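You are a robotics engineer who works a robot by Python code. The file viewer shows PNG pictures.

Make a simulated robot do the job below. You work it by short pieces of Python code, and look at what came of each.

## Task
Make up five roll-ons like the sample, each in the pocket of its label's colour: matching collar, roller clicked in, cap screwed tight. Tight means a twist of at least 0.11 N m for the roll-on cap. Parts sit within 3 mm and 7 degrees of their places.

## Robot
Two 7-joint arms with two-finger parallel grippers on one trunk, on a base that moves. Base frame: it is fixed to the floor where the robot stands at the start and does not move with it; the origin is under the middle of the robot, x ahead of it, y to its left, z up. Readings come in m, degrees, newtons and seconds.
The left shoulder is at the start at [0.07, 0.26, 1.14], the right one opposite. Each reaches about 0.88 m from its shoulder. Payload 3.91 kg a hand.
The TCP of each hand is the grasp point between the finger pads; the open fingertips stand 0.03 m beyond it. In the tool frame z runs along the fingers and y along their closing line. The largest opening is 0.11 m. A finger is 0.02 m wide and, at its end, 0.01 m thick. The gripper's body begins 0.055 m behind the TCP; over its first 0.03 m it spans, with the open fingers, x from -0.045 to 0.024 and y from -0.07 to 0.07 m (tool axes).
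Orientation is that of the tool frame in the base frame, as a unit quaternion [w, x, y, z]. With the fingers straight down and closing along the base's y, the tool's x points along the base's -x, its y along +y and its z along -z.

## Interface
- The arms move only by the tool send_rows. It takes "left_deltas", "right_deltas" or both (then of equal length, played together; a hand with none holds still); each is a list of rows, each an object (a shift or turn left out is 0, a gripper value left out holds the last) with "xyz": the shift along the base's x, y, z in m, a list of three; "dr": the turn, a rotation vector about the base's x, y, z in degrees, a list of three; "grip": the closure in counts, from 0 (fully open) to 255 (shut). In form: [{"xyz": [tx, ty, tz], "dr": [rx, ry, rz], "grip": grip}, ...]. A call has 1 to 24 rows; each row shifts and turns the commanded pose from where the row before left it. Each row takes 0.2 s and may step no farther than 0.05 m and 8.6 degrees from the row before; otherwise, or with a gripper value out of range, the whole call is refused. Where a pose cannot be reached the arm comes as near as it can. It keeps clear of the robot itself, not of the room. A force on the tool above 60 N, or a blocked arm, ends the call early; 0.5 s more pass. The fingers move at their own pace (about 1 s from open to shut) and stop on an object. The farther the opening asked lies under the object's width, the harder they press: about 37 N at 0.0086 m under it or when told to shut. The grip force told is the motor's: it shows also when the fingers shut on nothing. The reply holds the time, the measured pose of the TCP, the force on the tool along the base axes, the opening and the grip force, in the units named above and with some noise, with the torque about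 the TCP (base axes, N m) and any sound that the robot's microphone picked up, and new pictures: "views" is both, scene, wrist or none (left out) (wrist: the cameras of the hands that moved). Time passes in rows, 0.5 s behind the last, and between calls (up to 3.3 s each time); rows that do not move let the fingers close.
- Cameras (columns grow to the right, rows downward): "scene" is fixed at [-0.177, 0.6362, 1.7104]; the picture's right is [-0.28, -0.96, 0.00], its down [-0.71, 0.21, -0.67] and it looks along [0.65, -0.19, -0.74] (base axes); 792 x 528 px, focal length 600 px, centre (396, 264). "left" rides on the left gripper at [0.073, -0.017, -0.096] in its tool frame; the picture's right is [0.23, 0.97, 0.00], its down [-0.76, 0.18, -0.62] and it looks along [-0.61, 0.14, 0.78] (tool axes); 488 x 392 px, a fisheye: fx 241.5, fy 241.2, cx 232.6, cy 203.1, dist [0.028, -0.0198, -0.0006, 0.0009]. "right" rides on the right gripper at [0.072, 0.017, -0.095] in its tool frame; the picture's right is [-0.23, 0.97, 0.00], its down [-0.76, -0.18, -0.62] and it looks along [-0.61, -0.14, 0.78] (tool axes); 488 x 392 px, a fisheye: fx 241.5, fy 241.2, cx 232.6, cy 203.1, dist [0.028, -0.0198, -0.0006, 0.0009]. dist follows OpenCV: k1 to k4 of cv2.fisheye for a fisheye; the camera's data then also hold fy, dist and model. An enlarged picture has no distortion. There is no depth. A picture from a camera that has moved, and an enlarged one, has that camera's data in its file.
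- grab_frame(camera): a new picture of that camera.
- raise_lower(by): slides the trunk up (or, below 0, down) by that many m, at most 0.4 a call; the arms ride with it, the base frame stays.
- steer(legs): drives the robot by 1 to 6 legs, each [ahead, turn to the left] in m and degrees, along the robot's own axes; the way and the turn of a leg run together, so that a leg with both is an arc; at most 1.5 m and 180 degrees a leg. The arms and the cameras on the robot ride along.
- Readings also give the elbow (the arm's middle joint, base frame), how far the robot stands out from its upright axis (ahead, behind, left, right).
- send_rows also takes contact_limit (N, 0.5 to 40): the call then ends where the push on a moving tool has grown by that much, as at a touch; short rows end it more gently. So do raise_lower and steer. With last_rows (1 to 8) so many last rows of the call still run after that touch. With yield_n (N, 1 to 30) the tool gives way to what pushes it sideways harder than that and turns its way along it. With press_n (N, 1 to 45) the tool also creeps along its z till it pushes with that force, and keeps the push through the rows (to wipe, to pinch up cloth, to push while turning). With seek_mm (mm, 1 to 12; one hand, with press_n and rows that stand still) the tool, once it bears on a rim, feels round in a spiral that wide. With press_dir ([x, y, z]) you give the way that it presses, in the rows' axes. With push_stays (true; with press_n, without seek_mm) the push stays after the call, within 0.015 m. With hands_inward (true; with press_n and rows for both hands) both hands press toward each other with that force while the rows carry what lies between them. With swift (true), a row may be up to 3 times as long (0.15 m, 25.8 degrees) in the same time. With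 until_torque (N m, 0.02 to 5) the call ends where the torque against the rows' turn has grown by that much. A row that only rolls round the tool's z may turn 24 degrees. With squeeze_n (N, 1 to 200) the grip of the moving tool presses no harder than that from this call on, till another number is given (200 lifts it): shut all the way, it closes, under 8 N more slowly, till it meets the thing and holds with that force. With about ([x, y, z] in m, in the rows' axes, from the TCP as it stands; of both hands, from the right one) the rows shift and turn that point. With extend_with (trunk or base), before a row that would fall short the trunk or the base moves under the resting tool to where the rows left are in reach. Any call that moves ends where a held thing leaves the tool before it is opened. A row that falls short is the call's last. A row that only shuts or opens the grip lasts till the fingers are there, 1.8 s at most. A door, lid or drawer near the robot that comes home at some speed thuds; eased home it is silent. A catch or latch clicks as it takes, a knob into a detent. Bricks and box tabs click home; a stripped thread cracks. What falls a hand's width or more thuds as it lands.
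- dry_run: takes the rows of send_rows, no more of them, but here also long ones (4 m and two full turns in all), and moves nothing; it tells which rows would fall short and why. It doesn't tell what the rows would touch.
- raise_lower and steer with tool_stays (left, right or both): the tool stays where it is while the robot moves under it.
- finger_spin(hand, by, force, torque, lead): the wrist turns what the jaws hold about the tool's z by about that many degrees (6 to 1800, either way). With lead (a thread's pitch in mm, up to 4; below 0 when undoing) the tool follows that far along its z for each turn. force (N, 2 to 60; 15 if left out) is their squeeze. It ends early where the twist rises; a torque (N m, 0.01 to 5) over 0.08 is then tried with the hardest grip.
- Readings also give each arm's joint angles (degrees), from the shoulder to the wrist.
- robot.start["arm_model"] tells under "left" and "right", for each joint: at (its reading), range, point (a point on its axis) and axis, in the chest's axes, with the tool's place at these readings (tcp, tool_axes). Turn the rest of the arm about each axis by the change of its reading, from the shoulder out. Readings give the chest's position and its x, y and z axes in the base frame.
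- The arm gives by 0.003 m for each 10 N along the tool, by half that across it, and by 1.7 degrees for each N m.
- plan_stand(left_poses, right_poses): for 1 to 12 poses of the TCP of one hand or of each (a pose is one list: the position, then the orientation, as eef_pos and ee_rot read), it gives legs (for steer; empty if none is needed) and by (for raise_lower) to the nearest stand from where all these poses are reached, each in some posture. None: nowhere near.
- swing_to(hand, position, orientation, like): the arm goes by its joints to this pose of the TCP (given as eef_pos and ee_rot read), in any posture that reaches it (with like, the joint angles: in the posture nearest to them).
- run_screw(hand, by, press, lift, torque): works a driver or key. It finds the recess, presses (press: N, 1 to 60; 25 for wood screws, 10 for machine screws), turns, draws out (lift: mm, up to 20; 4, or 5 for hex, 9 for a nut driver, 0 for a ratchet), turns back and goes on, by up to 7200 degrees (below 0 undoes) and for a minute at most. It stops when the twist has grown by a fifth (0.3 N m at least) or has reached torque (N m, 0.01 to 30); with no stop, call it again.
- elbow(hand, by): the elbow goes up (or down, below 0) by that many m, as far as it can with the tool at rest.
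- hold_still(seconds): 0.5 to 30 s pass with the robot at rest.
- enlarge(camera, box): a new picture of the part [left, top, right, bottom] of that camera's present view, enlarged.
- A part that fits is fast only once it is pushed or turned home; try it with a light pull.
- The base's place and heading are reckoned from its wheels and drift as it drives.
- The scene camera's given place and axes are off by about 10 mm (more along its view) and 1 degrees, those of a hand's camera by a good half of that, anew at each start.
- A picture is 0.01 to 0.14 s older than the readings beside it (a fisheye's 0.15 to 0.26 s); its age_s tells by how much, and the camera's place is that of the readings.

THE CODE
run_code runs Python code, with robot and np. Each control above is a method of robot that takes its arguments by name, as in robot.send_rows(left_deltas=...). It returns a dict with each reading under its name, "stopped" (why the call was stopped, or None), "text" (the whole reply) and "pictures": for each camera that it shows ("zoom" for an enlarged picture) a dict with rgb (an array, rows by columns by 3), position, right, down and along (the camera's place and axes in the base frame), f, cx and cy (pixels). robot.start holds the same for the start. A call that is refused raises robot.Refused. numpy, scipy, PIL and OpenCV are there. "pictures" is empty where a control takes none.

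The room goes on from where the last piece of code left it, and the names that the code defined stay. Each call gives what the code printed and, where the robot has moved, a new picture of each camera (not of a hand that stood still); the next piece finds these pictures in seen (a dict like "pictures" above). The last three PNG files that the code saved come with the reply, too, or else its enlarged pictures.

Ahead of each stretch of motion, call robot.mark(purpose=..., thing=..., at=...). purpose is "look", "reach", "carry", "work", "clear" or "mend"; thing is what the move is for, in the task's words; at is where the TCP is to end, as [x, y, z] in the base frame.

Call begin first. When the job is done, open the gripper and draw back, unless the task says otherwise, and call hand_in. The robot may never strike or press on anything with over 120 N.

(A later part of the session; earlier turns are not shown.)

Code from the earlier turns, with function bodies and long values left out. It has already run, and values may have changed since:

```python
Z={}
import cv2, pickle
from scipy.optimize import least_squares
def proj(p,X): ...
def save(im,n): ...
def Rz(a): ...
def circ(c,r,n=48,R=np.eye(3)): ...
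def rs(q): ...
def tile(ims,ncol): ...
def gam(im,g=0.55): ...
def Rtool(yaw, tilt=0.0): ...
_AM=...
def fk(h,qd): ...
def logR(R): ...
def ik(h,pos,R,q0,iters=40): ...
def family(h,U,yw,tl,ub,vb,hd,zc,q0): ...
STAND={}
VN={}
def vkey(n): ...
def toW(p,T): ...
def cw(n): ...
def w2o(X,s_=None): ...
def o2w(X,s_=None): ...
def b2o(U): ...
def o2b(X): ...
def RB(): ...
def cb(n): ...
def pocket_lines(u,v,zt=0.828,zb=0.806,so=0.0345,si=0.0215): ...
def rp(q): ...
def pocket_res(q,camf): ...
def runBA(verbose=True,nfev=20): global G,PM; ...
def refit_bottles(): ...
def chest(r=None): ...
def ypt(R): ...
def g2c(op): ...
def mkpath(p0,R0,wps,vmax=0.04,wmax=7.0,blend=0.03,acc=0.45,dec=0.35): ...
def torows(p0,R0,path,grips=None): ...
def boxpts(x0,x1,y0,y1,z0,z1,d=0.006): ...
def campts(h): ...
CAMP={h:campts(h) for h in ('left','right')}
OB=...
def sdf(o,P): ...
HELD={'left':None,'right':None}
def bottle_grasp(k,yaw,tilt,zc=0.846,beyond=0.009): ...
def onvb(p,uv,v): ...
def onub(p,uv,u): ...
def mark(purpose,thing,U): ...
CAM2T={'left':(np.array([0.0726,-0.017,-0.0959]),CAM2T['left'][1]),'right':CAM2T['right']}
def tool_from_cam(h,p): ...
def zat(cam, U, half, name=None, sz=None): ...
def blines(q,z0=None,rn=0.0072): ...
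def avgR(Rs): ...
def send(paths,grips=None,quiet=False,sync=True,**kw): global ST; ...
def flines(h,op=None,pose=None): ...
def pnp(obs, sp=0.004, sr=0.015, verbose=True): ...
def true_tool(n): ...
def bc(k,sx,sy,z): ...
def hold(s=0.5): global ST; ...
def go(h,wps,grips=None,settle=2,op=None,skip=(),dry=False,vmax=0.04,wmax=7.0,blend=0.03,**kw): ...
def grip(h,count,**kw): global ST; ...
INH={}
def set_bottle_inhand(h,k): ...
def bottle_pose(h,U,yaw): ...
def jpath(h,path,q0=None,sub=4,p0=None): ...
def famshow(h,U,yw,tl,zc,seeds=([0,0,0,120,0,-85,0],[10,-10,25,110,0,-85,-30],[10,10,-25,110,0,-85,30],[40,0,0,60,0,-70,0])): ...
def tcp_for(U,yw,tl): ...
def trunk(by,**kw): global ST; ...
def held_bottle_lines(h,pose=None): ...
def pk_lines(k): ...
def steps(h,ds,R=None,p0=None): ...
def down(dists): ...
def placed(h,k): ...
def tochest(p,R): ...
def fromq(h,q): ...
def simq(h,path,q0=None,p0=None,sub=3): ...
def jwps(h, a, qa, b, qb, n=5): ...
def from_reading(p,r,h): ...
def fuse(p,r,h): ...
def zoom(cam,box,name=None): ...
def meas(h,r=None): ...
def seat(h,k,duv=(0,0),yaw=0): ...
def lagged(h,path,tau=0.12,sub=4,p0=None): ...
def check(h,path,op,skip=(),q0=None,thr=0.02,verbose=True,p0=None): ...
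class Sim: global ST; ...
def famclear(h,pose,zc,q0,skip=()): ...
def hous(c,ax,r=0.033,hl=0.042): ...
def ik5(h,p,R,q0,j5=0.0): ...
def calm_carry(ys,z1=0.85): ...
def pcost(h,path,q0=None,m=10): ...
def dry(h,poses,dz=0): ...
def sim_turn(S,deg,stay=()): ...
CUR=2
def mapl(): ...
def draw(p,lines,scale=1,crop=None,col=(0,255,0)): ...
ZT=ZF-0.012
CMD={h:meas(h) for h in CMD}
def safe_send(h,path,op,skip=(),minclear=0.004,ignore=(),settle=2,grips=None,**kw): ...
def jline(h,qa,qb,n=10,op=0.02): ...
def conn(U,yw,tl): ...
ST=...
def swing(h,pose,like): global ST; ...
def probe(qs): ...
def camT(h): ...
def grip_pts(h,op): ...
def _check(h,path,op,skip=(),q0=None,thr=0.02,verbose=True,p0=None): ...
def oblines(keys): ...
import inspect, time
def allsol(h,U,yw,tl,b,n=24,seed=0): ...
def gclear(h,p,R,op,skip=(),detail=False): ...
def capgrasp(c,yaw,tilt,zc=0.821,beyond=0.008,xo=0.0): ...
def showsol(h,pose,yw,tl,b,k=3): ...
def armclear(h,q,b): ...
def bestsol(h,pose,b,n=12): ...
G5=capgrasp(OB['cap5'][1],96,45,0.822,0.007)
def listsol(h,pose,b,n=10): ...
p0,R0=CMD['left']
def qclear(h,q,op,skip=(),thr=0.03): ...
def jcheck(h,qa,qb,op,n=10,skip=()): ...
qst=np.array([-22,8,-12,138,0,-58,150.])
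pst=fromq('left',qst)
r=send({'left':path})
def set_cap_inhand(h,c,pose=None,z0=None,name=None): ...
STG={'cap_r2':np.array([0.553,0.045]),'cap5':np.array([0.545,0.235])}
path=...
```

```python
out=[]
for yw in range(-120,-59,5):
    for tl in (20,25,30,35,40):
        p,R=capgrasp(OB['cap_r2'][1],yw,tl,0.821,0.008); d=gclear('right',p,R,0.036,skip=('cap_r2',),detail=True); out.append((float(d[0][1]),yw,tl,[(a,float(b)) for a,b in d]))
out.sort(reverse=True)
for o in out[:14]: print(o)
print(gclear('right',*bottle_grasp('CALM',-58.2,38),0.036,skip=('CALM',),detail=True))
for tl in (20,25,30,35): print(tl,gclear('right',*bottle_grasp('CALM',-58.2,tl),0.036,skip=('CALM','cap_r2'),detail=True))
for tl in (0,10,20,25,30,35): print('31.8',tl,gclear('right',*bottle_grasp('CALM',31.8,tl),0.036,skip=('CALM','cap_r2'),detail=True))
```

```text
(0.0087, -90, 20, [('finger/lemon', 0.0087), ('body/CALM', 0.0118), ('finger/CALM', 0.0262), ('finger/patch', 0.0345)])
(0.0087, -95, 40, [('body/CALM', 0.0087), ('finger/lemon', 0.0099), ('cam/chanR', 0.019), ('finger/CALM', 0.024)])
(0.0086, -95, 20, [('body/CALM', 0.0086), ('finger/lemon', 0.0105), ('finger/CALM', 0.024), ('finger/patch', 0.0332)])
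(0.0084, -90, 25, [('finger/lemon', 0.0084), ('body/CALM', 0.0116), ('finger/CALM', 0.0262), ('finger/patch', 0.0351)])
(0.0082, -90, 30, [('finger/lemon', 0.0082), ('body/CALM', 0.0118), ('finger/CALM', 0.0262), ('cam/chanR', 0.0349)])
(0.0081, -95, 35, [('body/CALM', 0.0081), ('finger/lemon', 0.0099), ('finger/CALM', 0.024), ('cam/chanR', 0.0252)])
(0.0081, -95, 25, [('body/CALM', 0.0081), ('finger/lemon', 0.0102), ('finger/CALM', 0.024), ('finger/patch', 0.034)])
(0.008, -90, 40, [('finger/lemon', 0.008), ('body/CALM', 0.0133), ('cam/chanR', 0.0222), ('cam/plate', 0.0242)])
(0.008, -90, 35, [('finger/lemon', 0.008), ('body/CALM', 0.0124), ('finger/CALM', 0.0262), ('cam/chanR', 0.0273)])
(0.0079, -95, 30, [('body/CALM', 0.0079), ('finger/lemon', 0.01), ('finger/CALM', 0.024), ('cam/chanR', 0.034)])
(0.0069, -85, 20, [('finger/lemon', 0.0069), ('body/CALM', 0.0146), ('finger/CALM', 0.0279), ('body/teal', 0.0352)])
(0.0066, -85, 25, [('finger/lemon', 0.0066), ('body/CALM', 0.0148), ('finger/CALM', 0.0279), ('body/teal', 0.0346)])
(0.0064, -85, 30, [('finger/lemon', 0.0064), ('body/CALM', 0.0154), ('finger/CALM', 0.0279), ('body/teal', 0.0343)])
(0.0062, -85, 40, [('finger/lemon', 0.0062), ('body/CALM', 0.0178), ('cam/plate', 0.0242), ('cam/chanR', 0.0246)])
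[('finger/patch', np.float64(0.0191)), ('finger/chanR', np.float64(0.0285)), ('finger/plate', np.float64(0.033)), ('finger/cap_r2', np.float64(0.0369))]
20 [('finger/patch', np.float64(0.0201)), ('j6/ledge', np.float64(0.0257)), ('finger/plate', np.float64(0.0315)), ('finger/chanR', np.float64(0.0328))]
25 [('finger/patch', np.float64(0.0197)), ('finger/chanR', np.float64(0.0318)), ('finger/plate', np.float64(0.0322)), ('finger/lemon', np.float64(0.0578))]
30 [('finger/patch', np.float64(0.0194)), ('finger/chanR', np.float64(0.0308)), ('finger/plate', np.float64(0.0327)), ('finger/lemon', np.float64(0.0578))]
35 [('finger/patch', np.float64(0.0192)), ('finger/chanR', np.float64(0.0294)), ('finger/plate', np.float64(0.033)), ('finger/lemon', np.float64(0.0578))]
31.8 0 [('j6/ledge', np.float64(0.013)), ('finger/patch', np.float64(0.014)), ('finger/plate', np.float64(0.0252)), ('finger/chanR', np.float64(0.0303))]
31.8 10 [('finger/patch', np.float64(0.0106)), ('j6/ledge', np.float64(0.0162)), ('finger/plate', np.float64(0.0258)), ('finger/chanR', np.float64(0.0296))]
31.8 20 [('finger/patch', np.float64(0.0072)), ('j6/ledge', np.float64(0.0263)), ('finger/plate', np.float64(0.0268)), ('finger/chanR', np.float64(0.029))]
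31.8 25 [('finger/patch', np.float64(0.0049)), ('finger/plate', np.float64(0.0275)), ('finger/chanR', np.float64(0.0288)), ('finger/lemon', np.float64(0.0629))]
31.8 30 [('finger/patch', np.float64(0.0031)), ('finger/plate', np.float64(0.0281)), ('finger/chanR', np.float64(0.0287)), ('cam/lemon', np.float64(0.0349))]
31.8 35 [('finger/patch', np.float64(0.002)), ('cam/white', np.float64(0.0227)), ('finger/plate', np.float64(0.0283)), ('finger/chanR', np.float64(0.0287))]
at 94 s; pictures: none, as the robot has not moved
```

```python
def W(u,v,z,yw,tl,b=0.05): return (np.array([u,v,z]),Rtool(yw,tl),b)
def capput(h,c,yaw,z0=None):
    d,tl=INH[h]; R=Rtool(yaw,tl); return np.r_[c[0],c[1],ZT if z0 is None else z0]-R@d,R
def up(P,dz,b=0.015): return (P[0]+[0,0,dz],P[1],b)
def back(P,d,dz=0,b=0.015): return (P[0]-d*P[1][:,2]+[0,0,dz],P[1],b)
for dz in (-0.06,-0.09):
  with Sim() as S:
    sim_turn(S,27.5); S.trunk(dz); print('=====',dz,CMD['right'][0],ypt(CMD['right'][1]))
    G=capgrasp(OB['cap_r2'][1],-92,38,0.821,0.008)
    path=S.run('right',[W(0.63,0.05,0.99,-5,42),W(0.66,-0.13,0.97,-50,42),back(G,0.06,0.015)],0.036)
    S.run('right',[back(G,0.025,0.003,0.01),G],0.036,skip=('cap_r2',))
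    set_cap_inhand('right',OB['cap_r2'][1],name='cap_r2')
    Pq=capput('right',STG['cap_r2'],-5)
    S.run('right',[back(G,0.02,0.045,0.02),W(0.665,-0.17,0.95,-60,38),W(0.62,-0.04,0.95,-25,38),up(Pq,0.045,0.02),Pq],0.024)
```

```text
===== -0.06 [0.5658 0.1958 0.9703] [35.95 26.93 -7.48]
right rows 21 ik err 0.0003 joint margin 7 3 [ -8.  18. -12. 137.  -3. -92.  21.] end q [   8.   37.    2.   83.   -8. -100.  105.] max dq [ 3.  3.  3.  7.  5.  2. 12.] elbow [ 0.401 -0.159  1.06 ] 
  near: {'j6/ledge': (0.0022, 17)}
  with lag: {'j6/ledge': (-0.0015, 17.75)}
right rows 4 ik err 0.0002 joint margin 17 0 [  8.  37.   2.  81.  -8. -98. 105.] end q [  9.  38.  -2.  69.  -7. -86. 107.] max dq [0. 0. 1. 5. 0. 5. 1.] elbow [ 0.406 -0.161  1.064] 
  near: {'finger/table': (0.0087, 3), 'finger/lemon': (0.0087, 3), 'body/CALM': (0.0111, 3)}
right rows 18 ik err 0.0384 joint margin 1 15 [ 19.  48. -63. 128. -83. -90. 171.] end q [ 19.  44. -65. 122. -83. -92. 171.] max dq [16. 14. 23.  8. 27.  6. 36.] elbow [ 0.435 -0.166  1.083] 
  near: {'held/table': (0.0002, 17), 'j6/ledge': (0.0011, 3), 'finger/table': (0.0087, 17), 'finger/lemon': (0.011, 0), 'held/lemon': (0.0134, 0), 'finger/brown': (0.0168, 17)}
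  with lag: {'finger/lemon': (0.0079, 0.0), 'body/CALM': (0.0121, 0.0), 'held/lemon': (0.0105, 0.0), 'j6/ledge': (-0.0004, 5.0)}
===== -0.09 [0.5658 0.1958 0.9403] [35.95 26.93 -7.48]
right rows 21 ik err 0.0003 joint margin 4 5 [ -8.  20.  -5. 140.  -4. -94.  31.] end q [   8.   37.    5.   87.   -8. -105.  102.] max dq [3. 2. 3. 7. 4. 1. 8.] elbow [ 0.402 -0.161  1.032] 
  near: {'j6/ledge': (0.0013, 16)}
  with lag: {'j6/ledge': (-0.0009, 18.0)}
right rows 4 ik err 0.0002 joint margin 13 0 [   8.   38.    4.   85.   -8. -102.  102.] end q [  8.  38.   2.  75.  -7. -91. 104.] max dq [0. 0. 1. 5. 0. 5. 1.] elbow [ 0.401 -0.166  1.034] 
  near: {'finger/table': (0.0087, 3), 'finger/lemon': (0.0087, 3), 'body/CALM': (0.0111, 3)}
right rows 18 ik err 0.0146 joint margin 1 15 [  0.  44. -32. 134. -83. -88. 150.] end q [ 19.  47. -63. 127. -83. -91. 171.] max dq [19. 10. 31.  7. 29.  6. 35.] elbow [ 0.436 -0.18   1.065] 
  near: {'held/table': (0.0002, 17), 'j6/ledge': (0.0031, 3), 'finger/table': (0.0087, 17), 'finger/lemon': (0.011, 0), 'held/lemon': (0.0134, 0), 'finger/brown': (0.0168, 17)}
  with lag: {'finger/lemon': (0.0079, 0.0), 'body/CALM': (0.0121, 0.0), 'held/lemon': (0.0105, 0.0), 'j6/ledge': (-0.0007, 4.75)}
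at 94 s; pictures: none, as the robot has not moved
```

```python
for hd,zc in ((15,1.354),(10,1.33)):
    b=(0.1346,0.2767,hd,zc); print('=====',b)
    for c,yw,tl in (((0.545,0.305),70,38),((0.545,0.305),30,38),((0.555,0.225),70,38),((0.555,0.225),-20,38),((0.555,0.225),-60,38),((0.555,0.225),96,45)):
        print(c,yw,tl); listsol('right',capgrasp(c,yw,tl),b,8)
    print('cap5 under'); listsol('right',G5,b,10)
```

```text
. -27. 107. -49. -48.  30.] el [ 0.33 -0.05  0.99] (0.125, 'j5/pegR1')
       [ -5.   3.  -4. 105. -64. -55.  17.] el [0.27 0.03 0.97] (0.128, 'j5/table')
(0.545, 0.305) 30 38
       [-12.   3. -38. 110.  35. -57. -15.] el [0.22 0.03 0.98] (0.146, 'j5/table')
       [  0.  16. -59. 109.  42. -62.   4.] el [ 0.31 -0.03  0.98] (0.134, 'j5/table')
       [ 16.  24. -82. 109.  45. -67.  25.] el [ 0.4  -0.05  1.01] (0.103, 'upper/sampA')
       [  32.   27. -102.  109.   40.  -71.   49.] el [ 0.48 -0.05  1.05] (0.089, 'upper/sampA')
       [  39.   26. -110.  110.   34.  -73.   62.] el [ 0.51 -0.04  1.07] (0.101, 'upper/ledge')
       [  45.   25. -116.  110.   27.  -74.   75.] el [ 0.54 -0.03  1.09] (0.072, 'upper/ledge')
       [  50.   24. -121.  110.   17.  -75.   89.] el [ 0.56 -0.01  1.11] (0.049, 'upper/ledge')
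       [  55.   22. -125.  111.    8.  -75.  103.] el [0.57 0.   1.13] (0.032, 'upper/ledge')
       [  59.   19. -127.  111.   -3.  -75.  116.] el [0.59 0.02 1.15] (0.019, 'upper/ledge')
       [  62.   16. -130.  111.  -13.  -75.  130.] el [0.6  0.04 1.16] (0.01, 'upper/ledge')
(0.555, 0.225) 70 38
       [ -6.   8.   7. 107. -77. -48.  22.] el [ 0.28 -0.01  0.98] (0.119, 'j5/sampA')
       [ -4.  25. -15. 109. -58. -40.  31.] el [ 0.31 -0.1   1.01] (0.117, 'fore/sampA')
       [  5.  38. -39. 110. -40. -35.  40.] el [ 0.38 -0.16  1.05] (0.104, 'fore/sampA')
       [ 12.  43. -52. 111. -32. -34.  44.] el [ 0.41 -0.17  1.07] (0.103, 'fore/sampA')
       [ 20.  47. -65. 111. -25. -32.  48.] el [ 0.44 -0.18  1.09] (0.106, 'fore/sampA')
       [ 29.  48. -79. 111. -18. -32.  51.] el [ 0.47 -0.17  1.12] (0.112, 'fore/sampA')
       [ 38.  49. -92. 111. -11. -31.  55.] el [ 0.5  -0.17  1.14] (0.109, 'upper/ledge')
       [  47.   48. -106.  112.   -4.  -31.   58.] el [ 0.52 -0.16  1.16] (0.082, 'upper/ledge')
       [  55.   45. -119.  112.    3.  -31.   62.] el [ 0.55 -0.14  1.18] (0.056, 'upper/ledge')
       [  63.   42. -132.  111.   11.  -31.   66.] el [ 0.58 -0.12  1.2 ] (0.03, 'upper/ledge')
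(0.555, 0.225) -20 38
(0.555, 0.225) -60 38
(0.555, 0.225) 96 45
       [  5.  25. -11.  94. -78. -22.  13.] el [ 0.37 -0.09  1.01] (0.064, 'j6/pegR1')
       [ 12.  37. -34.  97. -59. -12.  21.] el [ 0.41 -0.14  1.05] (0.064, 'j6/pegR1')
       [ 17.  42. -47.  98. -50.  -9.  25.] el [ 0.44 -0.16  1.08] (0.064, 'j6/pegR1')
       [ 24.  46. -60.  99. -41.  -6.  29.] el [ 0.46 -0.17  1.1 ] (0.065, 'j6/pegR1')
       [ 31.  48. -73. 100. -33.  -4.  33.] el [ 0.48 -0.17  1.12] (0.066, 'j6/pegR1')
       [ 39.  49. -86. 100. -25.  -2.  37.] el [ 0.51 -0.17  1.14] (0.067, 'j6/pegR1')
       [  47.   49. -100.  101.  -17.   -1.   40.] el [ 0.53 -0.16  1.17] (0.069, 'j6/pegR1')
       [  55.   47. -113.  101.   -9.   -1.   44.] el [ 0.55 -0.15  1.18] (0.057, 'upper/ledge')
       [  62.   44. -126.  101.    0.   -1.   48.] el [ 0.57 -0.13  1.2 ] (0.035, 'upper/ledge')
       [  68.   40. -138.  101.   10.   -1.   53.] el [ 0.59 -0.11  1.22] (0.015, 'upper/ledge')
cap5 under
       [ 45.  14.  54.  16. -49. -79. -77.] el [0.56 0.   1.11] (0.021, 'j6/back')
       [ 43.   5.  63.  33. -34. -92. -93.] el [0.54 0.05 1.09] (0.032, 'j6/back')
       [  43.    2.   63.   38.  -22.  -94. -104.] el [0.54 0.07 1.09] (0.026, 'j6/back')
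       [  43.    1.   61.   41.   -9.  -95. -115.] el [0.54 0.08 1.09] (0.02, 'j6/back')
       [  44.    0.   59.   41.    5.  -96. -127.] el [0.54 0.09 1.09] (0.015, 'j6/back')
       [  45.    1.   57.   39.   18.  -95. -138.] el [0.55 0.09 1.1 ] (0.012, 'j6/back')
===== (0.1346, 0.2767, 10, 1.33)
(0.545, 0.305) 70 38
       [ -0.  -0.  -6. 105. -74. -59.  24.] el [0.28 0.04 0.95] (0.122, 'j5/pegR1')
       [  7.  16. -29. 107. -59. -50.  37.] el [ 0.33 -0.04  0.97] (0.118, 'j5/pegR1')
       [ 19.  28. -53. 108. -44. -44.  48.] el [ 0.4  -0.1   1.01] (0.082, 'upper/sampA')
       [ 27.  31. -66. 109. -37. -42.  54.] el [ 0.44 -0.11  1.03] (0.07, 'upper/sampA')
       [ 35.  33. -79. 109. -30. -40.  59.] el [ 0.47 -0.11  1.06] (0.076, 'upper/sampA')
       [ 44.  33. -92. 109. -23. -39.  64.] el [ 0.51 -0.11  1.09] (0.097, 'upper/sampA')
       [  52.   32. -105.  110.  -15.  -38.   69.] el [ 0.54 -0.1   1.12] (0.07, 'upper/ledge')
       [  61.   29. -118.  110.   -8.  -38.   75.] el [ 0.56 -0.08  1.15] (0.043, 'upper/ledge')
       [  68.   25. -130.  110.   -0.  -37.   80.] el [ 0.59 -0.05  1.18] (0.019, 'upper/ledge')
(0.545, 0.305) 30 38
       [ -7.   2. -45. 111.  40. -62. -19.] el [0.22 0.03 0.95] (0.142, 'j5/table')
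       [  6.  15. -65. 111.  44. -67.   3.] el [ 0.31 -0.03  0.96] (0.128, 'j5/table')
       [ 21.  22. -84. 111.  39. -71.  28.] el [ 0.4  -0.06  0.99] (0.096, 'upper/sampA')
       [ 27.  24. -91. 111.  34. -73.  41.] el [ 0.43 -0.06  1.01] (0.077, 'upper/sampA')
       [ 34.  25. -98. 112.  26. -74.  54.] el [ 0.46 -0.06  1.03] (0.073, 'upper/sampA')
       [  39.   25. -103.  112.   18.  -74.   68.] el [ 0.49 -0.06  1.05] (0.08, 'upper/sampA')
       [  45.   24. -107.  112.    8.  -75.   82.] el [ 0.51 -0.05  1.07] (0.095, 'upper/sampA')
       [  49.   23. -110.  112.   -2.  -75.   95.] el [ 0.53 -0.04  1.09] (0.08, 'upper/ledge')
       [  54.   21. -114.  112.  -12.  -75.  109.] el [ 0.55 -0.02  1.1 ] (0.06, 'upper/ledge')
       [  58.   18. -117.  112.  -22.  -74.  123.] el [ 0.56 -0.    1.12] (0.043, 'upper/ledge')
       [  62.   14. -122.  111.  -30.  -73.  137.] el [0.58 0.02 1.14] (0.029, 'upper/ledge')
       [  67.    9. -127.  111.  -37.  -72.  151.] el [0.59 0.06 1.16] (0.018, 'upper/ledge')
       [  71.    3. -134.  111.  -41.  -70.  165.] el [0.6  0.09 1.19] (0.012, 'upper/ledge')
(0.555, 0.225) 70 38
       [  0.  13.  -5. 109. -78. -47.  33.] el [ 0.3  -0.04  0.96] (0.118, 'j5/sampA')
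       [  6.  29. -28. 110. -59. -40.  41.] el [ 0.34 -0.12  1.  ] (0.104, 'fore/sampA')
       [ 12.  35. -40. 111. -50. -37.  45.] el [ 0.37 -0.15  1.02] (0.097, 'fore/sampA')
       [ 19.  40. -53. 112. -41. -35.  49.] el [ 0.4  -0.17  1.05] (0.094, 'fore/sampA')
       [ 26.  43. -66. 112. -33. -34.  52.] el [ 0.43 -0.18  1.07] (0.097, 'fore/sampA')
       [ 35.  45. -79. 112. -26. -32.  56.] el [ 0.46 -0.18  1.1 ] (0.104, 'fore/sampA')
       [ 44.  45. -93. 113. -19. -32.  59.] el [ 0.49 -0.18  1.12] (0.114, 'fore/sampA')
       [  52.   44. -106.  113.  -12.  -31.   63.] el [ 0.51 -0.17  1.14] (0.093, 'upper/ledge')
       [  61.   41. -119.  113.   -4.  -31.   66.] el [ 0.54 -0.15  1.17] (0.066, 'upper/ledge')
       [  68.   37. -132.  113.    4.  -31.   70.] el [ 0.57 -0.12  1.19] (0.041, 'upper/ledge')
(0.555, 0.225) -20 38
(0.555, 0.225) -60 38
(0.555, 0.225) 96 45
       [ 14.  27. -24.  96. -75. -19.  20.] el [ 0.38 -0.11  1.  ] (0.064, 'j6/pegR1')
       [ 23.  38. -48.  98. -57. -10.  28.] el [ 0.43 -0.15  1.05] (0.065, 'j6/pegR1')
       [ 30.  42. -61. 100. -48.  -7.  31.] el [ 0.45 -0.17  1.08] (0.066, 'j6/pegR1')
       [ 37.  44. -74. 100. -39.  -5.  35.] el [ 0.47 -0.17  1.1 ] (0.067, 'j6/pegR1')
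       [ 45.  45. -87. 101. -31.  -3.  39.] el [ 0.49 -0.17  1.12] (0.068, 'j6/pegR1')
       [  52.   45. -100.  101.  -22.   -1.   43.] el [ 0.51 -0.17  1.15] (0.07, 'j6/pegR1')
       [  60.   43. -113.  102.  -14.   -0.   47.] el [ 0.54 -0.16  1.17] (0.07, 'upper/ledge')
       [  67.   40. -126.  102.   -4.    0.   51.] el [ 0.56 -0.14  1.19] (0.049, 'upper/ledge')
       [  73.   36. -138.  102.    5.    0.   55.] el [ 0.58 -0.12  1.21] (0.029, 'upper/ledge')
cap5 under
       [  49.   -2.   52.   35.   24.  -94. -140.] el [0.55 0.08 1.1 ] (0.012, 'j6/back')
       [  48.   -3.   53.   38.   11.  -95. -129.] el [0.54 0.08 1.09] (0.014, 'j6/back')
       [  47.   -3.   55.   39.   -3.  -95. -118.] el [0.53 0.07 1.08] (0.018, 'j6/back')
       [  46.   -1.   57.   37.  -16.  -95. -106.] el [0.53 0.07 1.08] (0.024, 'j6/back')
       [ 46.   1.  58.  33. -28. -93. -95.] el [0.53 0.05 1.08] (0.032, 'j6/back')
       [ 48.   9.  51.  17. -45. -82. -78.] el [0.55 0.   1.1 ] (0.022, 'j6/back')
at 94 s; pictures: none, as the robot has not moved
```

```python
from scipy.interpolate import PchipInterpolator
def qik(h,P,q0):
    q,e,_=ik(h,*tochest(P[0],P[1]),q0,100)
    if e>1e-3: print('  IK fail',e)
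    return q
def jw(h,qs,n=4,b=0.05):
    # Cartesian waypoints along a joint-space polyline (first posture excluded, last excluded)
    out=[]
    for qa,qb in zip(qs[:-1],qs[1:]):
        for s_ in np.arange(1,n+1)/n: out.append(fromq(h,np.array(qa)+(np.array(qb)-np.array(qa))*s_)+(b,))
    return out[:-1]
STG={'cap_r2':np.array([0.545,0.305]),'cap5':np.array([0.555,0.232])}
with Sim() as S:
    sim_turn(S,27.5); S.trunk(-0.06); h='right'
    G=capgrasp(OB['cap_r2'][1],-92,38,0.821,0.008)
    qG=qik(h,G,[9,38,-2,69,-7,-86,107]); pre=back(G,0.055,0.005); qp=qik(h,pre,qG)
    print('reach'); jcheck(h,ST['right_joint angles'],qp,0.036)
    CMD[h]=G; ST['right_joint angles']=qG.tolist(); set_cap_inhand('right',OB['cap_r2'][1],name='cap_r2')
    L=back(G,0.03,0.035); qL=qik(h,L,qG); print(qL.round(0))
    Pq=capput(h,STG['cap_r2'],70); qP=qik(h,Pq,[15,30,-53,108,-44,-44,48]); H=up(Pq,0.06); qH=qik(h,H,qP); print(qP.round(0),qH.round(0))
    jcheck(h,qL,qH,0.024)
```

```text
reach
0.0 [0.566 0.194 0.969] [36. 27. -7.] tip z 0.943 el [ 0.28 -0.01  0.98] {}
0.1 [0.589 0.164 0.944] [25. 24. -7.] tip z 0.917 el [ 0.3  -0.03  0.98] {}
0.2 [0.611 0.128 0.923] [13. 22. -8.] tip z 0.895 el [ 0.31 -0.04  0.99] {'finger/frR1': 0.0145, 'finger/pegR0': 0.0198, 'finger/frL1': 0.0232, 'finger/pegL0': 0.0242}
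0.3 [0.632 0.09  0.905] [ 1. 21. -9.] tip z 0.877 el [ 0.32 -0.06  0.99] {'finger/frR1': -0.0028, 'finger/pegR0': 0.0137, 'finger/pegR1': 0.0139, 'finger/frR0': 0.0191}
0.4 [0.651 0.047 0.89 ] [-12.  21. -10.] tip z 0.863 el [ 0.34 -0.07  1.  ] {'finger/chanL': 0.0137, 'body/pegR1': 0.0231, 'finger/pegR1': 0.0275, 'finger/frR1': 0.0285}
0.5 [0.667 0.002 0.88 ] [-25.  23. -11.] tip z 0.853 el [ 0.35 -0.09  1.01] {'finger/chanL': 0.0151, 'finger/plate': 0.0222}
0.6 [ 0.682 -0.045  0.874] [-39.  26. -11.] tip z 0.848 el [ 0.36 -0.1   1.01] {'finger/plate': 0.0163}
0.7 [ 0.693 -0.093  0.872] [-52.  29. -10.] tip z 0.846 el [ 0.37 -0.12  1.02] {'finger/plate': 0.0148}
0.8 [ 0.7   -0.142  0.874] [-66.  32.  -8.] tip z 0.849 el [ 0.38 -0.13  1.04] {'finger/chanR': 0.0099, 'finger/plate': 0.0176}
0.9 [ 0.704 -0.191  0.879] [-79.  35.  -5.] tip z 0.854 el [ 0.39 -0.15  1.05] {'finger/chanR': 0.0055, 'finger/plate': 0.0245}
1.0 [ 0.705 -0.239  0.887] [-92.  38.   0.] tip z 0.863 el [ 0.4  -0.16  1.06] {'finger/CALM': 0.0288}
[  8.  38.   4.  81. -10. -98. 104.]
[ 13.  31. -51. 108. -35. -43.  43.] [ 19.  32. -49. 118. -51. -48.  60.]
0.0 [ 0.704 -0.254  0.897] [-92.  38.   0.] tip z 0.873 el [ 0.4  -0.16  1.06] {'j6/ledge': 0.0216, 'j5/ledge': 0.0267, 'held/lemon': 0.0283, 'finger/lemon': 0.0295}
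0.1 [ 0.734 -0.205  0.895] [-76.  38.  -0.] tip z 0.871 el [ 0.4  -0.16  1.06] {'held/chanR': 0.0156, 'j6/ledge': 0.0231, 'finger/chanR': 0.0244, 'j5/ledge': 0.0264}
0.2 [ 0.755 -0.148  0.893] [-60.  37.  -1.] tip z 0.869 el [ 0.41 -0.15  1.06] {'held/chanR': 0.0133, 'finger/chanR': 0.0224, 'j6/ledge': 0.0247, 'j5/ledge': 0.029}
0.3 [ 0.767 -0.087  0.891] [-43.  37.  -1.] tip z 0.867 el [ 0.41 -0.14  1.06] {'j6/ledge': 0.0261}
0.4 [ 0.768 -0.022  0.89 ] [-27.  36.  -2.] tip z 0.865 el [ 0.42 -0.14  1.05] {'j6/ledge': 0.0265, 'cam/pegR1': 0.028, 'held/plate': 0.0284}
0.5 [0.757 0.044 0.889] [-11.  36.  -2.] tip z 0.864 el [ 0.42 -0.13  1.05] {'body/frR2': 0.0013, 'body/pegR2': 0.0047, 'held/chanL': 0.0083, 'finger/chanL': 0.0168}
0.6 [0.735 0.108 0.888] [ 6. 36. -2.] tip z 0.864 el [ 0.42 -0.12  1.05] {'held/frR2': -0.0048, 'finger/frR2': -0.0038, 'finger/pegR2': -0.0014, 'body/pegR2': 0.0016}
0.7 [0.7   0.167 0.889] [22. 36. -1.] tip z 0.865 el [ 0.43 -0.12  1.05] {'held/frL2': -0.005, 'finger/frL1': -0.0045, 'finger/pegL1': -0.0018, 'finger/frL2': -0.0015}
0.8 [0.655 0.219 0.891] [38. 36. -1.] tip z 0.867 el [ 0.43 -0.11  1.05] {'finger/frL1': 0.0095, 'finger/pegL1': 0.0115, 'body/pegL1': 0.0246, 'finger/frL2': 0.0299}
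0.9 [0.601 0.261 0.894] [54. 37. -0.] tip z 0.870 el [ 0.44 -0.11  1.05] {'held/cap_mid': 0.025}
1.0 [0.54  0.292 0.898] [70. 38.  0.] tip z 0.875 el [ 0.44 -0.1   1.04] {}
at 94 s; pictures: none, as the robot has not moved
```

```python
from scipy.sparse import lil_matrix
def fastpts(h,op):
    o=op/2; P=[]
    for sg in (1,-1):
        for z in (0.022,0.0,-0.025,-0.045): P.append([0,sg*(o+0.007),z,0.0125])
    for y in (-0.04,-0.013,0.013,0.04):
        for z in (-0.072,-0.095): P.append([0,y,z,0.028])
    for y in (-0.015,0.015): P.append([-0.028,y,-0.095,0.025])
    P+=[[0,0,-0.125,0.043],[0,0,-0.16,0.035]]
    c=CAMP[h].mean(0); P.append(list(c)+[0.037])
    if HELD[h] is not None:
        Hh=HELD[h]; m=Hh.mean(0); ax=np.linalg.svd(Hh-m,full_matrices=False)[2][0]; t=(Hh-m)@ax
        if np.ptp(t)>0.05:
            for s_ in np.linspace(t.min()+0.008,t.max()-0.006,5): P.append(list(m+ax*s_)+[0.016])
        else: P.append(list(m)+[np.linalg.norm(Hh-m,axis=1).max()])
    return np.array(P)
def opt(h,q0,Pend,qinit,op,N=14,mg=0.025,lean=None,skip=(),nfev=40,qend=None,verbose=True,wnull=0.3):
    c,Rc=chest(); GP_=fastpts(h,op); q0=np.array(q0,float); lim=_AM[h][5].copy()
    lo=lim[:,0]+8; hi=lim[:,1]-7; lo[1]=-2; lo[4]=-72; hi[4]=72
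    Bx=[o for n,o in OB.items() if o[0]=='b' and n not in skip]; Cy=[o for n,o in OB.items() if o[0]=='c' and n not in skip]
    BL=np.array([o[1] for o in Bx],float); BH=np.array([o[2] for o in Bx],float); CC=np.array([o[1][:2] for o in Cy],float); CR=np.array([o[2] for o in Cy]); CH=np.array([o[3] for o in Cy])
    def dist(P):
        d=np.maximum(BL[None]-P[:,None],P[:,None]-BH[None]); db=np.linalg.norm(np.maximum(d,0),axis=2)+np.minimum(d.max(2),0)
        a=np.linalg.norm(P[:,None,:2]-CC[None],axis=2)-CR; b=P[:,2:3]-CH; dc=np.hypot(np.maximum(a,0),np.maximum(b,0))+np.minimum(np.maximum(a,b),0)
        return np.minimum(db.min(1),dc.min(1))
    upv=Rtool(0,INH[h][1]).T@[0,0,1] if lean is not None else None
    memo={}
    def node(q):
        k=q.tobytes()
        if k in memo: return memo[k]
        pp,RR,pts,axs=fk(h,q); J=np.vstack([np.cross(axs,pp-pts).T,0.3*axs.T]); _,sv,Vt=np.linalg.svd(J)
        p=Rc@pp+c; R=Rc@RR; pts=pts@Rc.T+c; axs=axs@Rc.T
        P=np.vstack([GP_[:,:3]@R.T+p,np.linspace(pts[2],pts[3],4),np.linspace(pts[3],pts[3]+0.8*(pts[4]-pts[3]),4)[1:],pts[4]+0.022*axs[4],pts[4]-0.022*axs[4],pts[5]+0.02*axs[5],pts[5]-0.02*axs[5]])
        r=np.r_[GP_[:,3],[0.07]*4,[0.048]*3,0.04,0.04,0.037,0.037]; d=dist(P)-r
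        zone=np.clip(min(q[6]+70,40-q[6])/10,0,1)
        ex=[max(0,(-107+10*zone)-q[5])*1.0,max(0,0.06-sv[5])*300]
        ex.append(max(0,np.degrees(np.arccos(np.clip((R@upv)[2],-1,1)))-lean)*1.0 if lean is not None else 0)
        memo[k]=(p,R,d,np.r_[np.maximum(0,lo-q)+np.maximum(0,q-hi),ex],Vt[-1]); return memo[k]
    d0=node(q0)[2]; Qi=np.array([q0]+[np.array(q,float) for q in qinit]); si=np.r_[0,np.cumsum(np.linalg.norm(np.diff(Qi,axis=0),axis=1))]; si/=si[-1]
    X0=np.array([np.interp(np.arange(1,N+1)/N,si,Qi[:,j]) for j in range(7)]).T; d1=node(X0[-1].copy())[2]
    def rf(x):
        Q=np.vstack([q0,x.reshape(N,7)]); nd=[node(q.copy()) for q in Q]; r=[]
        for i in range(1,N+1):
            s_=i/N; m=np.minimum(mg,np.minimum(d0+0.15*s_,d1+0.15*(1-s_))); dq=Q[i]-Q[i-1]; dp=nd[i][0]-nd[i-1][0]
            acc=(Q[i]-2*Q[i-1]+Q[i-2]) if i>1 else np.zeros(7); accp=(nd[i][0]-2*nd[i-1][0]+nd[i-2][0]) if i>1 else np.zeros(3)
            na,nb=nd[i][4],nd[i-1][4]; nm=(na+nb*np.sign(na@nb))/2
            r.append(np.r_[np.maximum(0,m-nd[i][2])*1000,nd[i][3],0.1*dq,0.15*acc,40*dp,80*accp,np.degrees(logR(nd[i][1]@nd[i-1][1].T))*0.15,wnull*abs(nm@dq)*3])
        p,R=nd[-1][:2]; r.append(np.r_[(p-Pend[0])*3000,np.degrees(logR(R@Pend[1].T))*10,np.zeros(7) if qend is None else 0.05*(Q[-1]-qend)])
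        return np.concatenate(r)
    n1=(len(rf(X0.ravel()))-13)//N; sp=lil_matrix((n1*N+13,7*N),dtype=int)
    for i in range(N): sp[i*n1:(i+1)*n1,7*max(0,i-2):7*(i+1)]=1
    sp[-13:,-7:]=1; t0=time.time()
    s=least_squares(rf,X0.ravel(),jac_sparsity=sp,max_nfev=nfev,diff_step=None,x_scale=10.,tr_options={'maxiter':400}); Q=s.x.reshape(N,7)
    if verbose:
        print('opt cost %.1f in %.1fs'%(s.cost,time.time()-t0))
        for q in Q[1::2]: p,R,d,ex,_=node(q.copy()); print('   ',q.round(0),p.round(3),ypt(R).round(0),'clr %.3f'%d.min(),'viol %.1f'%ex.max())
    return [fromq(h,q)+(0.05,) for q in Q[:-1]]+[Pend],Q
with Sim() as S:
    sim_turn(S,27.5); S.trunk(-0.06); h='right'
    G=capgrasp(OB['cap_r2'][1],-92,38,0.821,0.008)
    qG=qik(h,G,[9,38,-2,69,-7,-86,107]); pre=back(G,0.05,0.01); qp=qik(h,pre,qG)
    wps,Q=opt(h,ST['right_joint angles'],pre,[qp],0.05)
    S.run(h,wps+[G],0.036,skip=('cap_r2',))
    set_cap_inhand('right',OB['cap_r2'][1],name='cap_r2')
    L=back(G,0.02,0.035); qL=qik(h,L,ST['right_joint angles'])
    Pq=capput(h,STG['cap_r2'],70); qP=qik(h,Pq,[15,30,-53,108,-44,-44,48]); H=up(Pq,0.04); qH=qik(h,H,qP)
    wps,Q=opt(h,qL,H,[(qL+qH)/2+[0,0,0,25,0,10,0],qH],0.024)
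    S.run(h,[L]+wps+[Pq],0.024)
```

```text
opt cost 40.4 in 4.4s
    [ -3.  16. -19. 128.  -2. -98.  23.] [0.595 0.148 0.936] [16. 25. -6.] clr 0.027 viol 1.6
    [  -3.   23.  -18.  128.   -2. -102.   42.] [0.603 0.091 0.936] [-3. 25. -7.] clr 0.025 viol 0.0
    [  -3.   28.  -16.  124.   -1. -105.   56.] [0.617 0.027 0.926] [-21.  26.  -9.] clr 0.048 viol 0.0
    [  -1.   32.  -13.  115.    1. -107.   67.] [ 0.637 -0.041  0.912] [-40.  29. -12.] clr 0.048 viol 0.0
    [   1.   36.  -11.  105.    5. -106.   76.] [ 0.66  -0.114  0.902] [-58.  34. -12.] clr 0.027 viol 0.0
    [   4.   40.  -11.   94.    9. -102.   84.] [ 0.683 -0.185  0.899] [-74.  39.  -7.] clr 0.025 viol 0.0
    [  9.  38.  -5.  80.  14. -98.  90.] [ 0.705 -0.242  0.888] [-92.  38.  -0.] clr 0.016 viol 0.0
right rows 22 ik err 0.0003 joint margin 8 11 [  -1.   33.  -13.  114.    2. -107.   68.] end q [  9.  36.  -4.  68.  13. -86.  89.] max dq [2. 2. 2. 6. 2. 5. 8.] elbow [ 0.405 -0.15   1.056] 
  near: {'finger/lemon': (0.0087, 21), 'finger/table': (0.0087, 21), 'body/CALM': (0.0111, 21)}
opt cost 68.0 in 4.2s
    [  1.  40.  -8.  96.   9. -79.  83.] [ 0.744 -0.171  0.908] [-60.  42.  10.] clr 0.025 viol 0.0
    [  1.  39. -12. 102.   2. -61.  79.] [ 0.778 -0.068  0.924] [-32.  48.  18.] clr 0.031 viol 0.7
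    [  4.  39. -18. 109.  -4. -52.  73.] [0.776 0.047 0.961] [-7. 55. 20.] clr 0.025 viol 0.0
    [  9.  37. -25. 115. -12. -49.  67.] [0.751 0.155 0.992] [15. 59. 17.] clr 0.025 viol 0.0
    [ 13.  36. -33. 117. -23. -47.  63.] [0.699 0.231 0.982] [34. 56.  9.] clr 0.034 viol 0.0
    [ 15.  35. -41. 117. -34. -47.  58.] [0.624 0.269 0.935] [51. 48.  3.] clr 0.054 viol 0.0
    [ 17.  32. -50. 115. -44. -47.  54.] [0.54  0.292 0.878] [70. 38. -0.] clr 0.035 viol 0.0
right rows 29 ik err 0.0003 joint margin 20 1 [  8.  38.  -3.  79.  13. -95.  88.] end q [ 14.  31. -51. 108. -35. -43.  43.] max dq [2. 1. 3. 7. 5. 5. 7.] elbow [ 0.409 -0.101  1.031] 
  near: {'held/table': (0.0002, 28), 'finger/table': (0.0087, 28), 'finger/lemon': (0.0117, 0), 'held/lemon': (0.0141, 0)}
  with lag: {'finger/lemon': (0.0079, 0.0), 'body/CALM': (0.0121, 0.0), 'held/lemon': (0.0105, 0.0)}
at 94 s; pictures: none, as the robot has not moved
```

```python
with Sim() as S:
    sim_turn(S,27.5); S.trunk(-0.06); h='right'; OB.pop('cap_r2'); OB['st1']=('c',STG['cap_r2'],0.012,0.831)
    qs=np.array([17,32,-50,115,-44,-47,54.]); ST['right_joint angles']=qs.tolist(); CMD[h]=fromq(h,qs)
    G=capgrasp(OB['cap5'][1],95,45,0.822,0.007); qG=qik(h,G,[43,3,63,38,-22,-94,-104]); pre=back(G,0.04,0.012); qp=qik(h,pre,qG)
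    print(gclear(h,*pre,0.036,detail=True))
    wps,Q=opt(h,qs,pre,[[10,25,0,115,-30,-70,0],qp],0.036,mg=0.02,nfev=60)
    S.run(h,wps+[G],0.036,skip=('cap5',))
    set_cap_inhand('right',OB['cap5'][1],name='cap5')
    L=back(G,0.02,0.03); qL=qik(h,L,ST['right_joint angles'])
    Pq=capput(h,STG['cap5'],60); qP=qik(h,Pq,[12,40,-45,108,-40,-30,40]); H=up(Pq,0.04); qH=qik(h,H,qP)
    wps,Q=opt(h,qL,H,[[10,25,0,115,-30,-70,0],qH],0.024,mg=0.02,nfev=60)
    S.run(h,[L]+wps+[Pq],0.024)
```

```text
Traceback (most recent call last):
  File "code120", line 6, in <module>
    print(gclear(h,*pre,0.036,detail=True))
          ~~~~~~^^^^^^^^^^^^^^^^^^^^^^^^^^
  File "code106", line 7, in gclear
    if n in skip or (n=='table' and k=='finger'): continue
       ^^^^^^^^^
TypeError: argument of type 'float' is not iterable
at 94 s; pictures: none, as the robot has not moved
```

```python
with Sim() as S:
    sim_turn(S,27.5); S.trunk(-0.06); h='right'; OB.pop('cap_r2'); OB['st1']=('c',STG['cap_r2'],0.012,0.831)
    qs=np.array([17,32,-50,115,-44,-47,54.]); ST['right_joint angles']=qs.tolist(); CMD[h]=fromq(h,qs)
    G=capgrasp(OB['cap5'][1],95,45,0.822,0.007); qG=qik(h,G,[43,3,63,38,-22,-94,-104]); pre=back(G,0.04,0.012); qp=qik(h,pre,qG)
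    print(gclear(h,*pre[:2],0.036,detail=True))
    wps,Q=opt(h,qs,pre,[[10,25,0,115,-30,-70,0],qp],0.036,mg=0.02,nfev=60)
    S.run(h,wps+[G],0.036,skip=('cap5',))
    set_cap_inhand('right',OB['cap5'][1],name='cap5')
    L=back(G,0.02,0.03); qL=qik(h,L,ST['right_joint angles'])
    Pq=capput(h,STG['cap5'],60); qP=qik(h,Pq,[12,40,-45,108,-40,-30,40]); H=up(Pq,0.04); qH=qik(h,H,qP)
    wps,Q=opt(h,qL,H,[[10,25,0,115,-30,-70,0],qH],0.024,mg=0.02,nfev=60)
    S.run(h,[L]+wps+[Pq],0.024)
```

```text
[('finger/frR2', np.float64(0.0117)), ('body/back', np.float64(0.0134)), ('j6/back', np.float64(0.0146)), ('finger/cap5', np.float64(0.0309))]
opt cost 112.3 in 6.6s
    [  7.  40. -40. 125. -18. -49.  25.] [0.616 0.231 0.956] [ 61.  52. -19.] clr 0.053 viol 0.0
    [  2.  39. -31. 123.   6. -50.  -5.] [0.696 0.161 0.999] [ 48.  61. -36.] clr 0.020 viol 0.0
    [  5.  36. -28. 112.  20. -53. -25.] [0.771 0.079 0.98 ] [ 42.  57. -48.] clr 0.020 viol 0.0
    [ 12.  31. -21.  97.   9. -69. -27.] [0.803 0.017 0.919] [ 53.  21. -43.] clr 0.020 viol 0.0
    [ 17.  14.  14.  86. -20. -81. -42.] [ 0.805 -0.017  0.886] [ 61.   7. -24.] clr 0.020 viol 0.0
    [ 32.   2.  54.  74. -41. -93. -67.] [ 0.803 -0.006  0.883] [72. 21. -9.] clr 0.020 viol 0.0
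    [  45.    3.   71.   43.  -43. -103.  -87.] [0.802 0.101 0.879] [95. 45. -0.] clr 0.003 viol 0.0
right rows 28 ik err 0.0003 joint margin 12 23 [  43.    3.   71.   53.  -57. -103.  -70.] end q [ 43.   8.  62.  29. -44. -88. -83.] max dq [ 5.  6. 13.  9. 10.  7. 10.] elbow [0.544 0.036 1.091] 
  near: {'body/frR2': (0.0083, 27), 'finger/pegR2': (0.0098, 8), 'finger/frR2': (0.0098, 27), 'finger/table': (0.0102, 27), 'body/pegR2': (0.0112, 10), 'cam/plate': (0.0127, 27), 'finger/chanL': (0.0133, 21), 'body/back': (0.014, 25), 'j6/ledge': (0.0155, 12), 'j5/ledge': (0.0189, 16), 'body/chanL': (0.0193, 27), 'finger/pegL2': (0.0195, 6)}
  with lag: {'finger/pegL2': (0.0115, 7.75), 'finger/pegR2': (0.0074, 9.25)}
opt cost 738.2 in 2.2s
    [ 41.  -0.  72.  65. -65. -97. -54.] [0.813 0.04  0.902] [71. 34. -6.] clr 0.015 viol 0.3
    [ 28.   6.  43.  75. -54. -82. -32.] [0.821 0.002 0.892] [ 56.  23. -12.] clr 0.019 viol 0.0
    [  8.  13.   2. 109. -42. -70. -31.] [0.742 0.145 0.941] [ 88.  16. -40.] clr 0.005 viol 6.6
    [  7.  16.  -9. 112. -36. -55. -18.] [0.72  0.222 0.965] [ 75.  45. -41.] clr 0.029 viol 1.2
    [  4.  21.  -3. 115. -29. -50.  -7.] [0.75  0.151 0.996] [ 52.  57. -37.] clr 0.020 viol 0.0
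    [ -5.  23.  -5. 124. -36. -48.   8.] [0.657 0.18  0.975] [ 57.  55. -27.] clr 0.019 viol 0.0
    [-10.  23. -12. 118. -48. -42.  32.] [0.547 0.218 0.878] [60. 45. -0.] clr 0.032 viol 0.0
right rows 30 ik err 0.0003 joint margin 2 27 [-10.  -5.  21. 116. -82. -50.  21.] end q [-11.  -7.  23. 108. -73. -49.   6.] max dq [ 4.  3.  9.  9.  9.  9. 10.] elbow [0.215 0.067 0.978] 
  near: {'finger/frR2': (-0.0049, 13), 'held/frL2': (-0.0044, 15), 'finger/pegR2': (-0.0031, 13), 'finger/frL2': (-0.0018, 15), 'held/pegL2': (-0.0004, 22), 'held/table': (0.0002, 29), 'body/pegR2': (0.0011, 12), 'finger/pegL2': (0.0014, 15), 'held/frR2': (0.0047, 13), 'j6/ledge': (0.0048, 13), 'finger/brown': (0.009, 29), 'body/frR2': (0.0092, 12), 'finger/table': (0.0102, 29), 'held/chanL': (0.011, 9), 'held/pegL1': (0.0145, 24), 'body/back': (0.0154, 0), 'cam/brown': (0.0177, 29), 'finger/pegL1': (0.0185, 24), 'finger/chanL': (0.0187, 9)}
  with lag: {'cam/plate': (0.0141, 0.0), 'j6/ledge': (0.0028, 14.0), 'body/pegR2': (-0.0014, 13.0), 'finger/frL2': (-0.005, 15.75), 'finger/pegL2': (-0.0031, 16.0), 'held/pegL2': (-0.0021, 23.0), 'held/pegL1': (0.0099, 25.0), 'finger/pegL1': (0.0167, 25.25), 'held/frL1': (0.0189, 25.75), 'self/chest': (-1.0, 31.5)}
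at 94 s; pictures: none, as the robot has not moved
```

```python
G=capgrasp(OB['cap5'][1],93,46,0.822,0.007); print(gclear('right',*G,0.036,skip=('cap5',),detail=True))
def fam(h,pose,b,q0):
    yw,tl,_=ypt(pose[1])
    for q,P in family(h,pose[0],yw,tl,*b,q0):
        Rb=Rz(np.radians(b[2])); c=np.array([b[0],b[1],b[3]]); pp,RR,pts,axs=fk(h,q); pts=pts@Rb.T+c; axs=axs@Rb.T
        Wd={'upper':(np.linspace(pts[1],pts[3],10),0.07),'fore':(np.linspace(pts[3],pts[3]+0.8*(pts[4]-pts[3]),10),0.048),'j5':(hous(pts[4],axs[4],0.036,0.046),0),'j6':(hous(pts[5],axs[5]),0)}
        cl=sorted((round(float(sdf(OB[n],P_).min()-r),3),k+'/'+n) for k,(P_,r) in Wd.items() for n in ('wall','back','table','ledge','handle','sampA','sampB','pegR2','pegL2','pegR1','frR2'))[:3]
        if cl[0][0]>-0.01: print('    ',q.round(0),'el',P[3].round(2),cl)
for hd in (8,15):
  for zc in (1.12,1.17,1.22):
    print(hd,zc); fam('right',G,(0.1346,0.2767,hd,zc),[80,45,-90,70,-50,35,40])
```

```text
[('body/frR2', np.float64(0.0079)), ('finger/frR2', np.float64(0.0086)), ('cam/plate', np.float64(0.01)), ('body/chanL', np.float64(0.0183))]
8 1.12
     [  91.   39. -114.   72.  -31.   40.   55.] el [ 0.58 -0.14  1.11] [(-0.003, 'fore/ledge'), (0.023, 'j6/back'), (0.029, 'upper/ledge')]
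     [  87.   40. -103.   70.  -42.   38.   48.] el [ 0.58 -0.15  1.09] [(0.005, 'fore/ledge'), (0.021, 'j6/back'), (0.034, 'upper/ledge')]
     [ 82.  40. -92.  68. -53.  34.  41.] el [ 0.58 -0.14  1.08] [(0.014, 'fore/ledge'), (0.02, 'j6/back'), (0.041, 'upper/ledge')]
     [ 77.  38. -81.  65. -63.  30.  35.] el [ 0.58 -0.14  1.06] [(0.019, 'j6/back'), (0.024, 'fore/ledge'), (0.037, 'j5/ledge')]
     [ 73.  37. -69.  61. -72.  24.  29.] el [ 0.58 -0.13  1.04] [(0.02, 'j6/back'), (0.032, 'j5/back'), (0.033, 'fore/ledge')]
     [ 69.  34. -57.  57. -80.  17.  23.] el [ 0.58 -0.12  1.02] [(0.018, 'j6/back'), (0.027, 'j5/back'), (0.028, 'upper/sampA')]
8 1.17
     [  82.   38. -105.   66.  -39.   38.   45.] el [ 0.58 -0.13  1.12] [(-0.007, 'fore/ledge'), (0.02, 'j6/back'), (0.028, 'upper/ledge')]
     [ 78.  37. -94.  63. -49.  35.  38.] el [ 0.58 -0.13  1.1 ] [(0.0, 'fore/ledge'), (0.019, 'j6/back'), (0.032, 'upper/ledge')]
     [ 73.  36. -82.  60. -59.  31.  31.] el [ 0.58 -0.13  1.08] [(0.009, 'fore/ledge'), (0.019, 'j6/back'), (0.036, 'j5/ledge')]
     [ 70.  35. -71.  56. -68.  25.  24.] el [ 0.57 -0.12  1.07] [(0.018, 'fore/ledge'), (0.018, 'j6/back'), (0.032, 'j5/ledge')]
     [ 66.  32. -60.  51. -76.  18.  18.] el [ 0.57 -0.11  1.05] [(0.016, 'j6/back'), (0.027, 'fore/ledge'), (0.028, 'j5/back')]
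8 1.22
     [ 70.  33. -85.  52. -56.  33.  26.] el [ 0.58 -0.11  1.11] [(-0.006, 'fore/ledge'), (0.019, 'j6/back'), (0.031, 'upper/ledge')]
     [ 67.  31. -75.  47. -65.  28.  19.] el [ 0.58 -0.1   1.09] [(0.001, 'fore/ledge'), (0.016, 'j6/back'), (0.031, 'j5/ledge')]
     [ 65.  29. -64.  42. -73.  21.  11.] el [ 0.58 -0.08  1.08] [(0.007, 'fore/ledge'), (0.015, 'j6/back'), (0.029, 'j5/ledge')]
     [ 63.  26. -53.  36. -79.  13.   4.] el [ 0.58 -0.07  1.08] [(0.012, 'fore/ledge'), (0.015, 'j6/back'), (0.03, 'j5/back')]
15 1.12
     [  92.   52. -113.   81.  -32.   36.   55.] el [ 0.59 -0.16  1.11] [(-0.006, 'fore/ledge'), (0.018, 'upper/ledge'), (0.022, 'j6/back')]
     [  85.   53. -101.   79.  -42.   34.   49.] el [ 0.59 -0.16  1.09] [(0.004, 'fore/ledge'), (0.021, 'j6/back'), (0.024, 'upper/ledge')]
     [ 79.  52. -88.  77. -52.  31.  44.] el [ 0.59 -0.16  1.07] [(0.015, 'fore/ledge'), (0.02, 'j6/back'), (0.033, 'upper/ledge')]
     [ 73.  51. -76.  75. -61.  27.  39.] el [ 0.58 -0.16  1.05] [(0.019, 'j6/back'), (0.027, 'fore/ledge'), (0.037, 'j5/back')]
     [ 67.  49. -63.  73. -69.  22.  34.] el [ 0.58 -0.15  1.03] [(0.019, 'j6/back'), (0.032, 'j5/back'), (0.035, 'j5/ledge')]
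     [ 62.  46. -51.  70. -78.  16.  30.] el [ 0.58 -0.14  1.01] [(0.016, 'upper/sampA'), (0.019, 'j6/back'), (0.019, 'upper/sampB')]
15 1.17
     [ 74.  50. -90.  73. -47.  31.  41.] el [ 0.59 -0.15  1.1 ] [(0.0, 'fore/ledge'), (0.02, 'j6/back'), (0.023, 'upper/ledge')]
     [ 69.  49. -78.  71. -57.  27.  35.] el [ 0.58 -0.15  1.08] [(0.012, 'fore/ledge'), (0.019, 'j6/back'), (0.032, 'upper/ledge')]
     [ 63.  47. -65.  68. -66.  23.  30.] el [ 0.58 -0.14  1.06] [(0.019, 'j6/back'), (0.023, 'fore/ledge'), (0.031, 'j5/back')]
     [ 59.  45. -53.  65. -74.  17.  24.] el [ 0.58 -0.13  1.04] [(0.018, 'j6/back'), (0.027, 'j5/back'), (0.033, 'j5/ledge')]
     [ 55.  41. -41.  62. -82.   9.  20.] el [ 0.58 -0.12  1.02] [(0.017, 'j6/back'), (0.024, 'j5/back'), (0.028, 'upper/sampA')]
15 1.22
     [ 53.  39. -44.  54. -78.  10.  13.] el [ 0.58 -0.1   1.05] [(0.015, 'j6/back'), (0.026, 'j5/back'), (0.028, 'fore/ledge')]
     [ 56.  42. -56.  58. -70.  18.  18.] el [ 0.58 -0.12  1.07] [(0.016, 'j6/back'), (0.017, 'fore/ledge'), (0.028, 'j5/back')]
     [ 60.  44. -68.  62. -62.  24.  24.] el [ 0.58 -0.13  1.09] [(0.006, 'fore/ledge'), (0.018, 'j6/back'), (0.031, 'upper/ledge')]
     [ 65.  46. -80.  65. -53.  29.  31.] el [ 0.59 -0.13  1.1 ] [(-0.005, 'fore/ledge'), (0.019, 'j6/back'), (0.023, 'upper/ledge')]
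at 94 s; pictures: none, as the robot has not moved
```

```python
def orthob(p,z,ur,vr,res=0.0005,grid=0.05):
    us=np.arange(ur[1],ur[0],-res); vs=np.arange(vr[1],vr[0],-res); UU,VV=np.meshgrid(us,vs,indexing='ij')
    P=np.stack([UU,VV,np.full_like(UU,z)],-1).reshape(-1,3); uv=proj(p,P).reshape(len(us),len(vs),2).astype(np.float32)-0.5
    im=cv2.remap(np.ascontiguousarray(p['rgb']),uv[...,0],uv[...,1],cv2.INTER_CUBIC)
    for u in np.arange(np.ceil(ur[0]/grid)*grid,ur[1],grid):
        y=int(round((ur[1]-u)/res)); cv2.line(im,(0,y),(im.shape[1],y),(0,255,255),1); cv2.putText(im,'%.2f'%u,(2,y-2),0,0.4,(255,255,0),1)
    for v in np.arange(np.ceil(vr[0]/grid)*grid,vr[1],grid):
        x=int(round((vr[1]-v)/res)); cv2.line(im,(x,0),(x,im.shape[0]),(0,255,255),1); cv2.putText(im,'%.2f'%v,(x+2,12),0,0.4,(255,255,0),1)
    return im
zoom('right',[0,0,488,392],'v0')
pr=robot.grab_frame(camera='right')['pictures']['right']; pr['cam']='right'; Z['v0']=fuse(pr,ST,'right'); STAND['v0']=CUR; VN.pop('v0',None)
pl=zat('left',(0.6,0.05,0.81),90,'v1')
save(tile([gam(orthob(cb('v0'),0.812,(0.44,0.72),(-0.12,0.36),0.0006),0.75),gam(orthob(pl,0.812,(0.44,0.72),(-0.12,0.36),0.0006),0.75)],1),'o.png')
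save(cv2.resize(pr['rgb'],None,fx=2,fy=2,interpolation=cv2.INTER_CUBIC),'r.png')
```

```text
at 94 s; pictures: o.png, r.png
```

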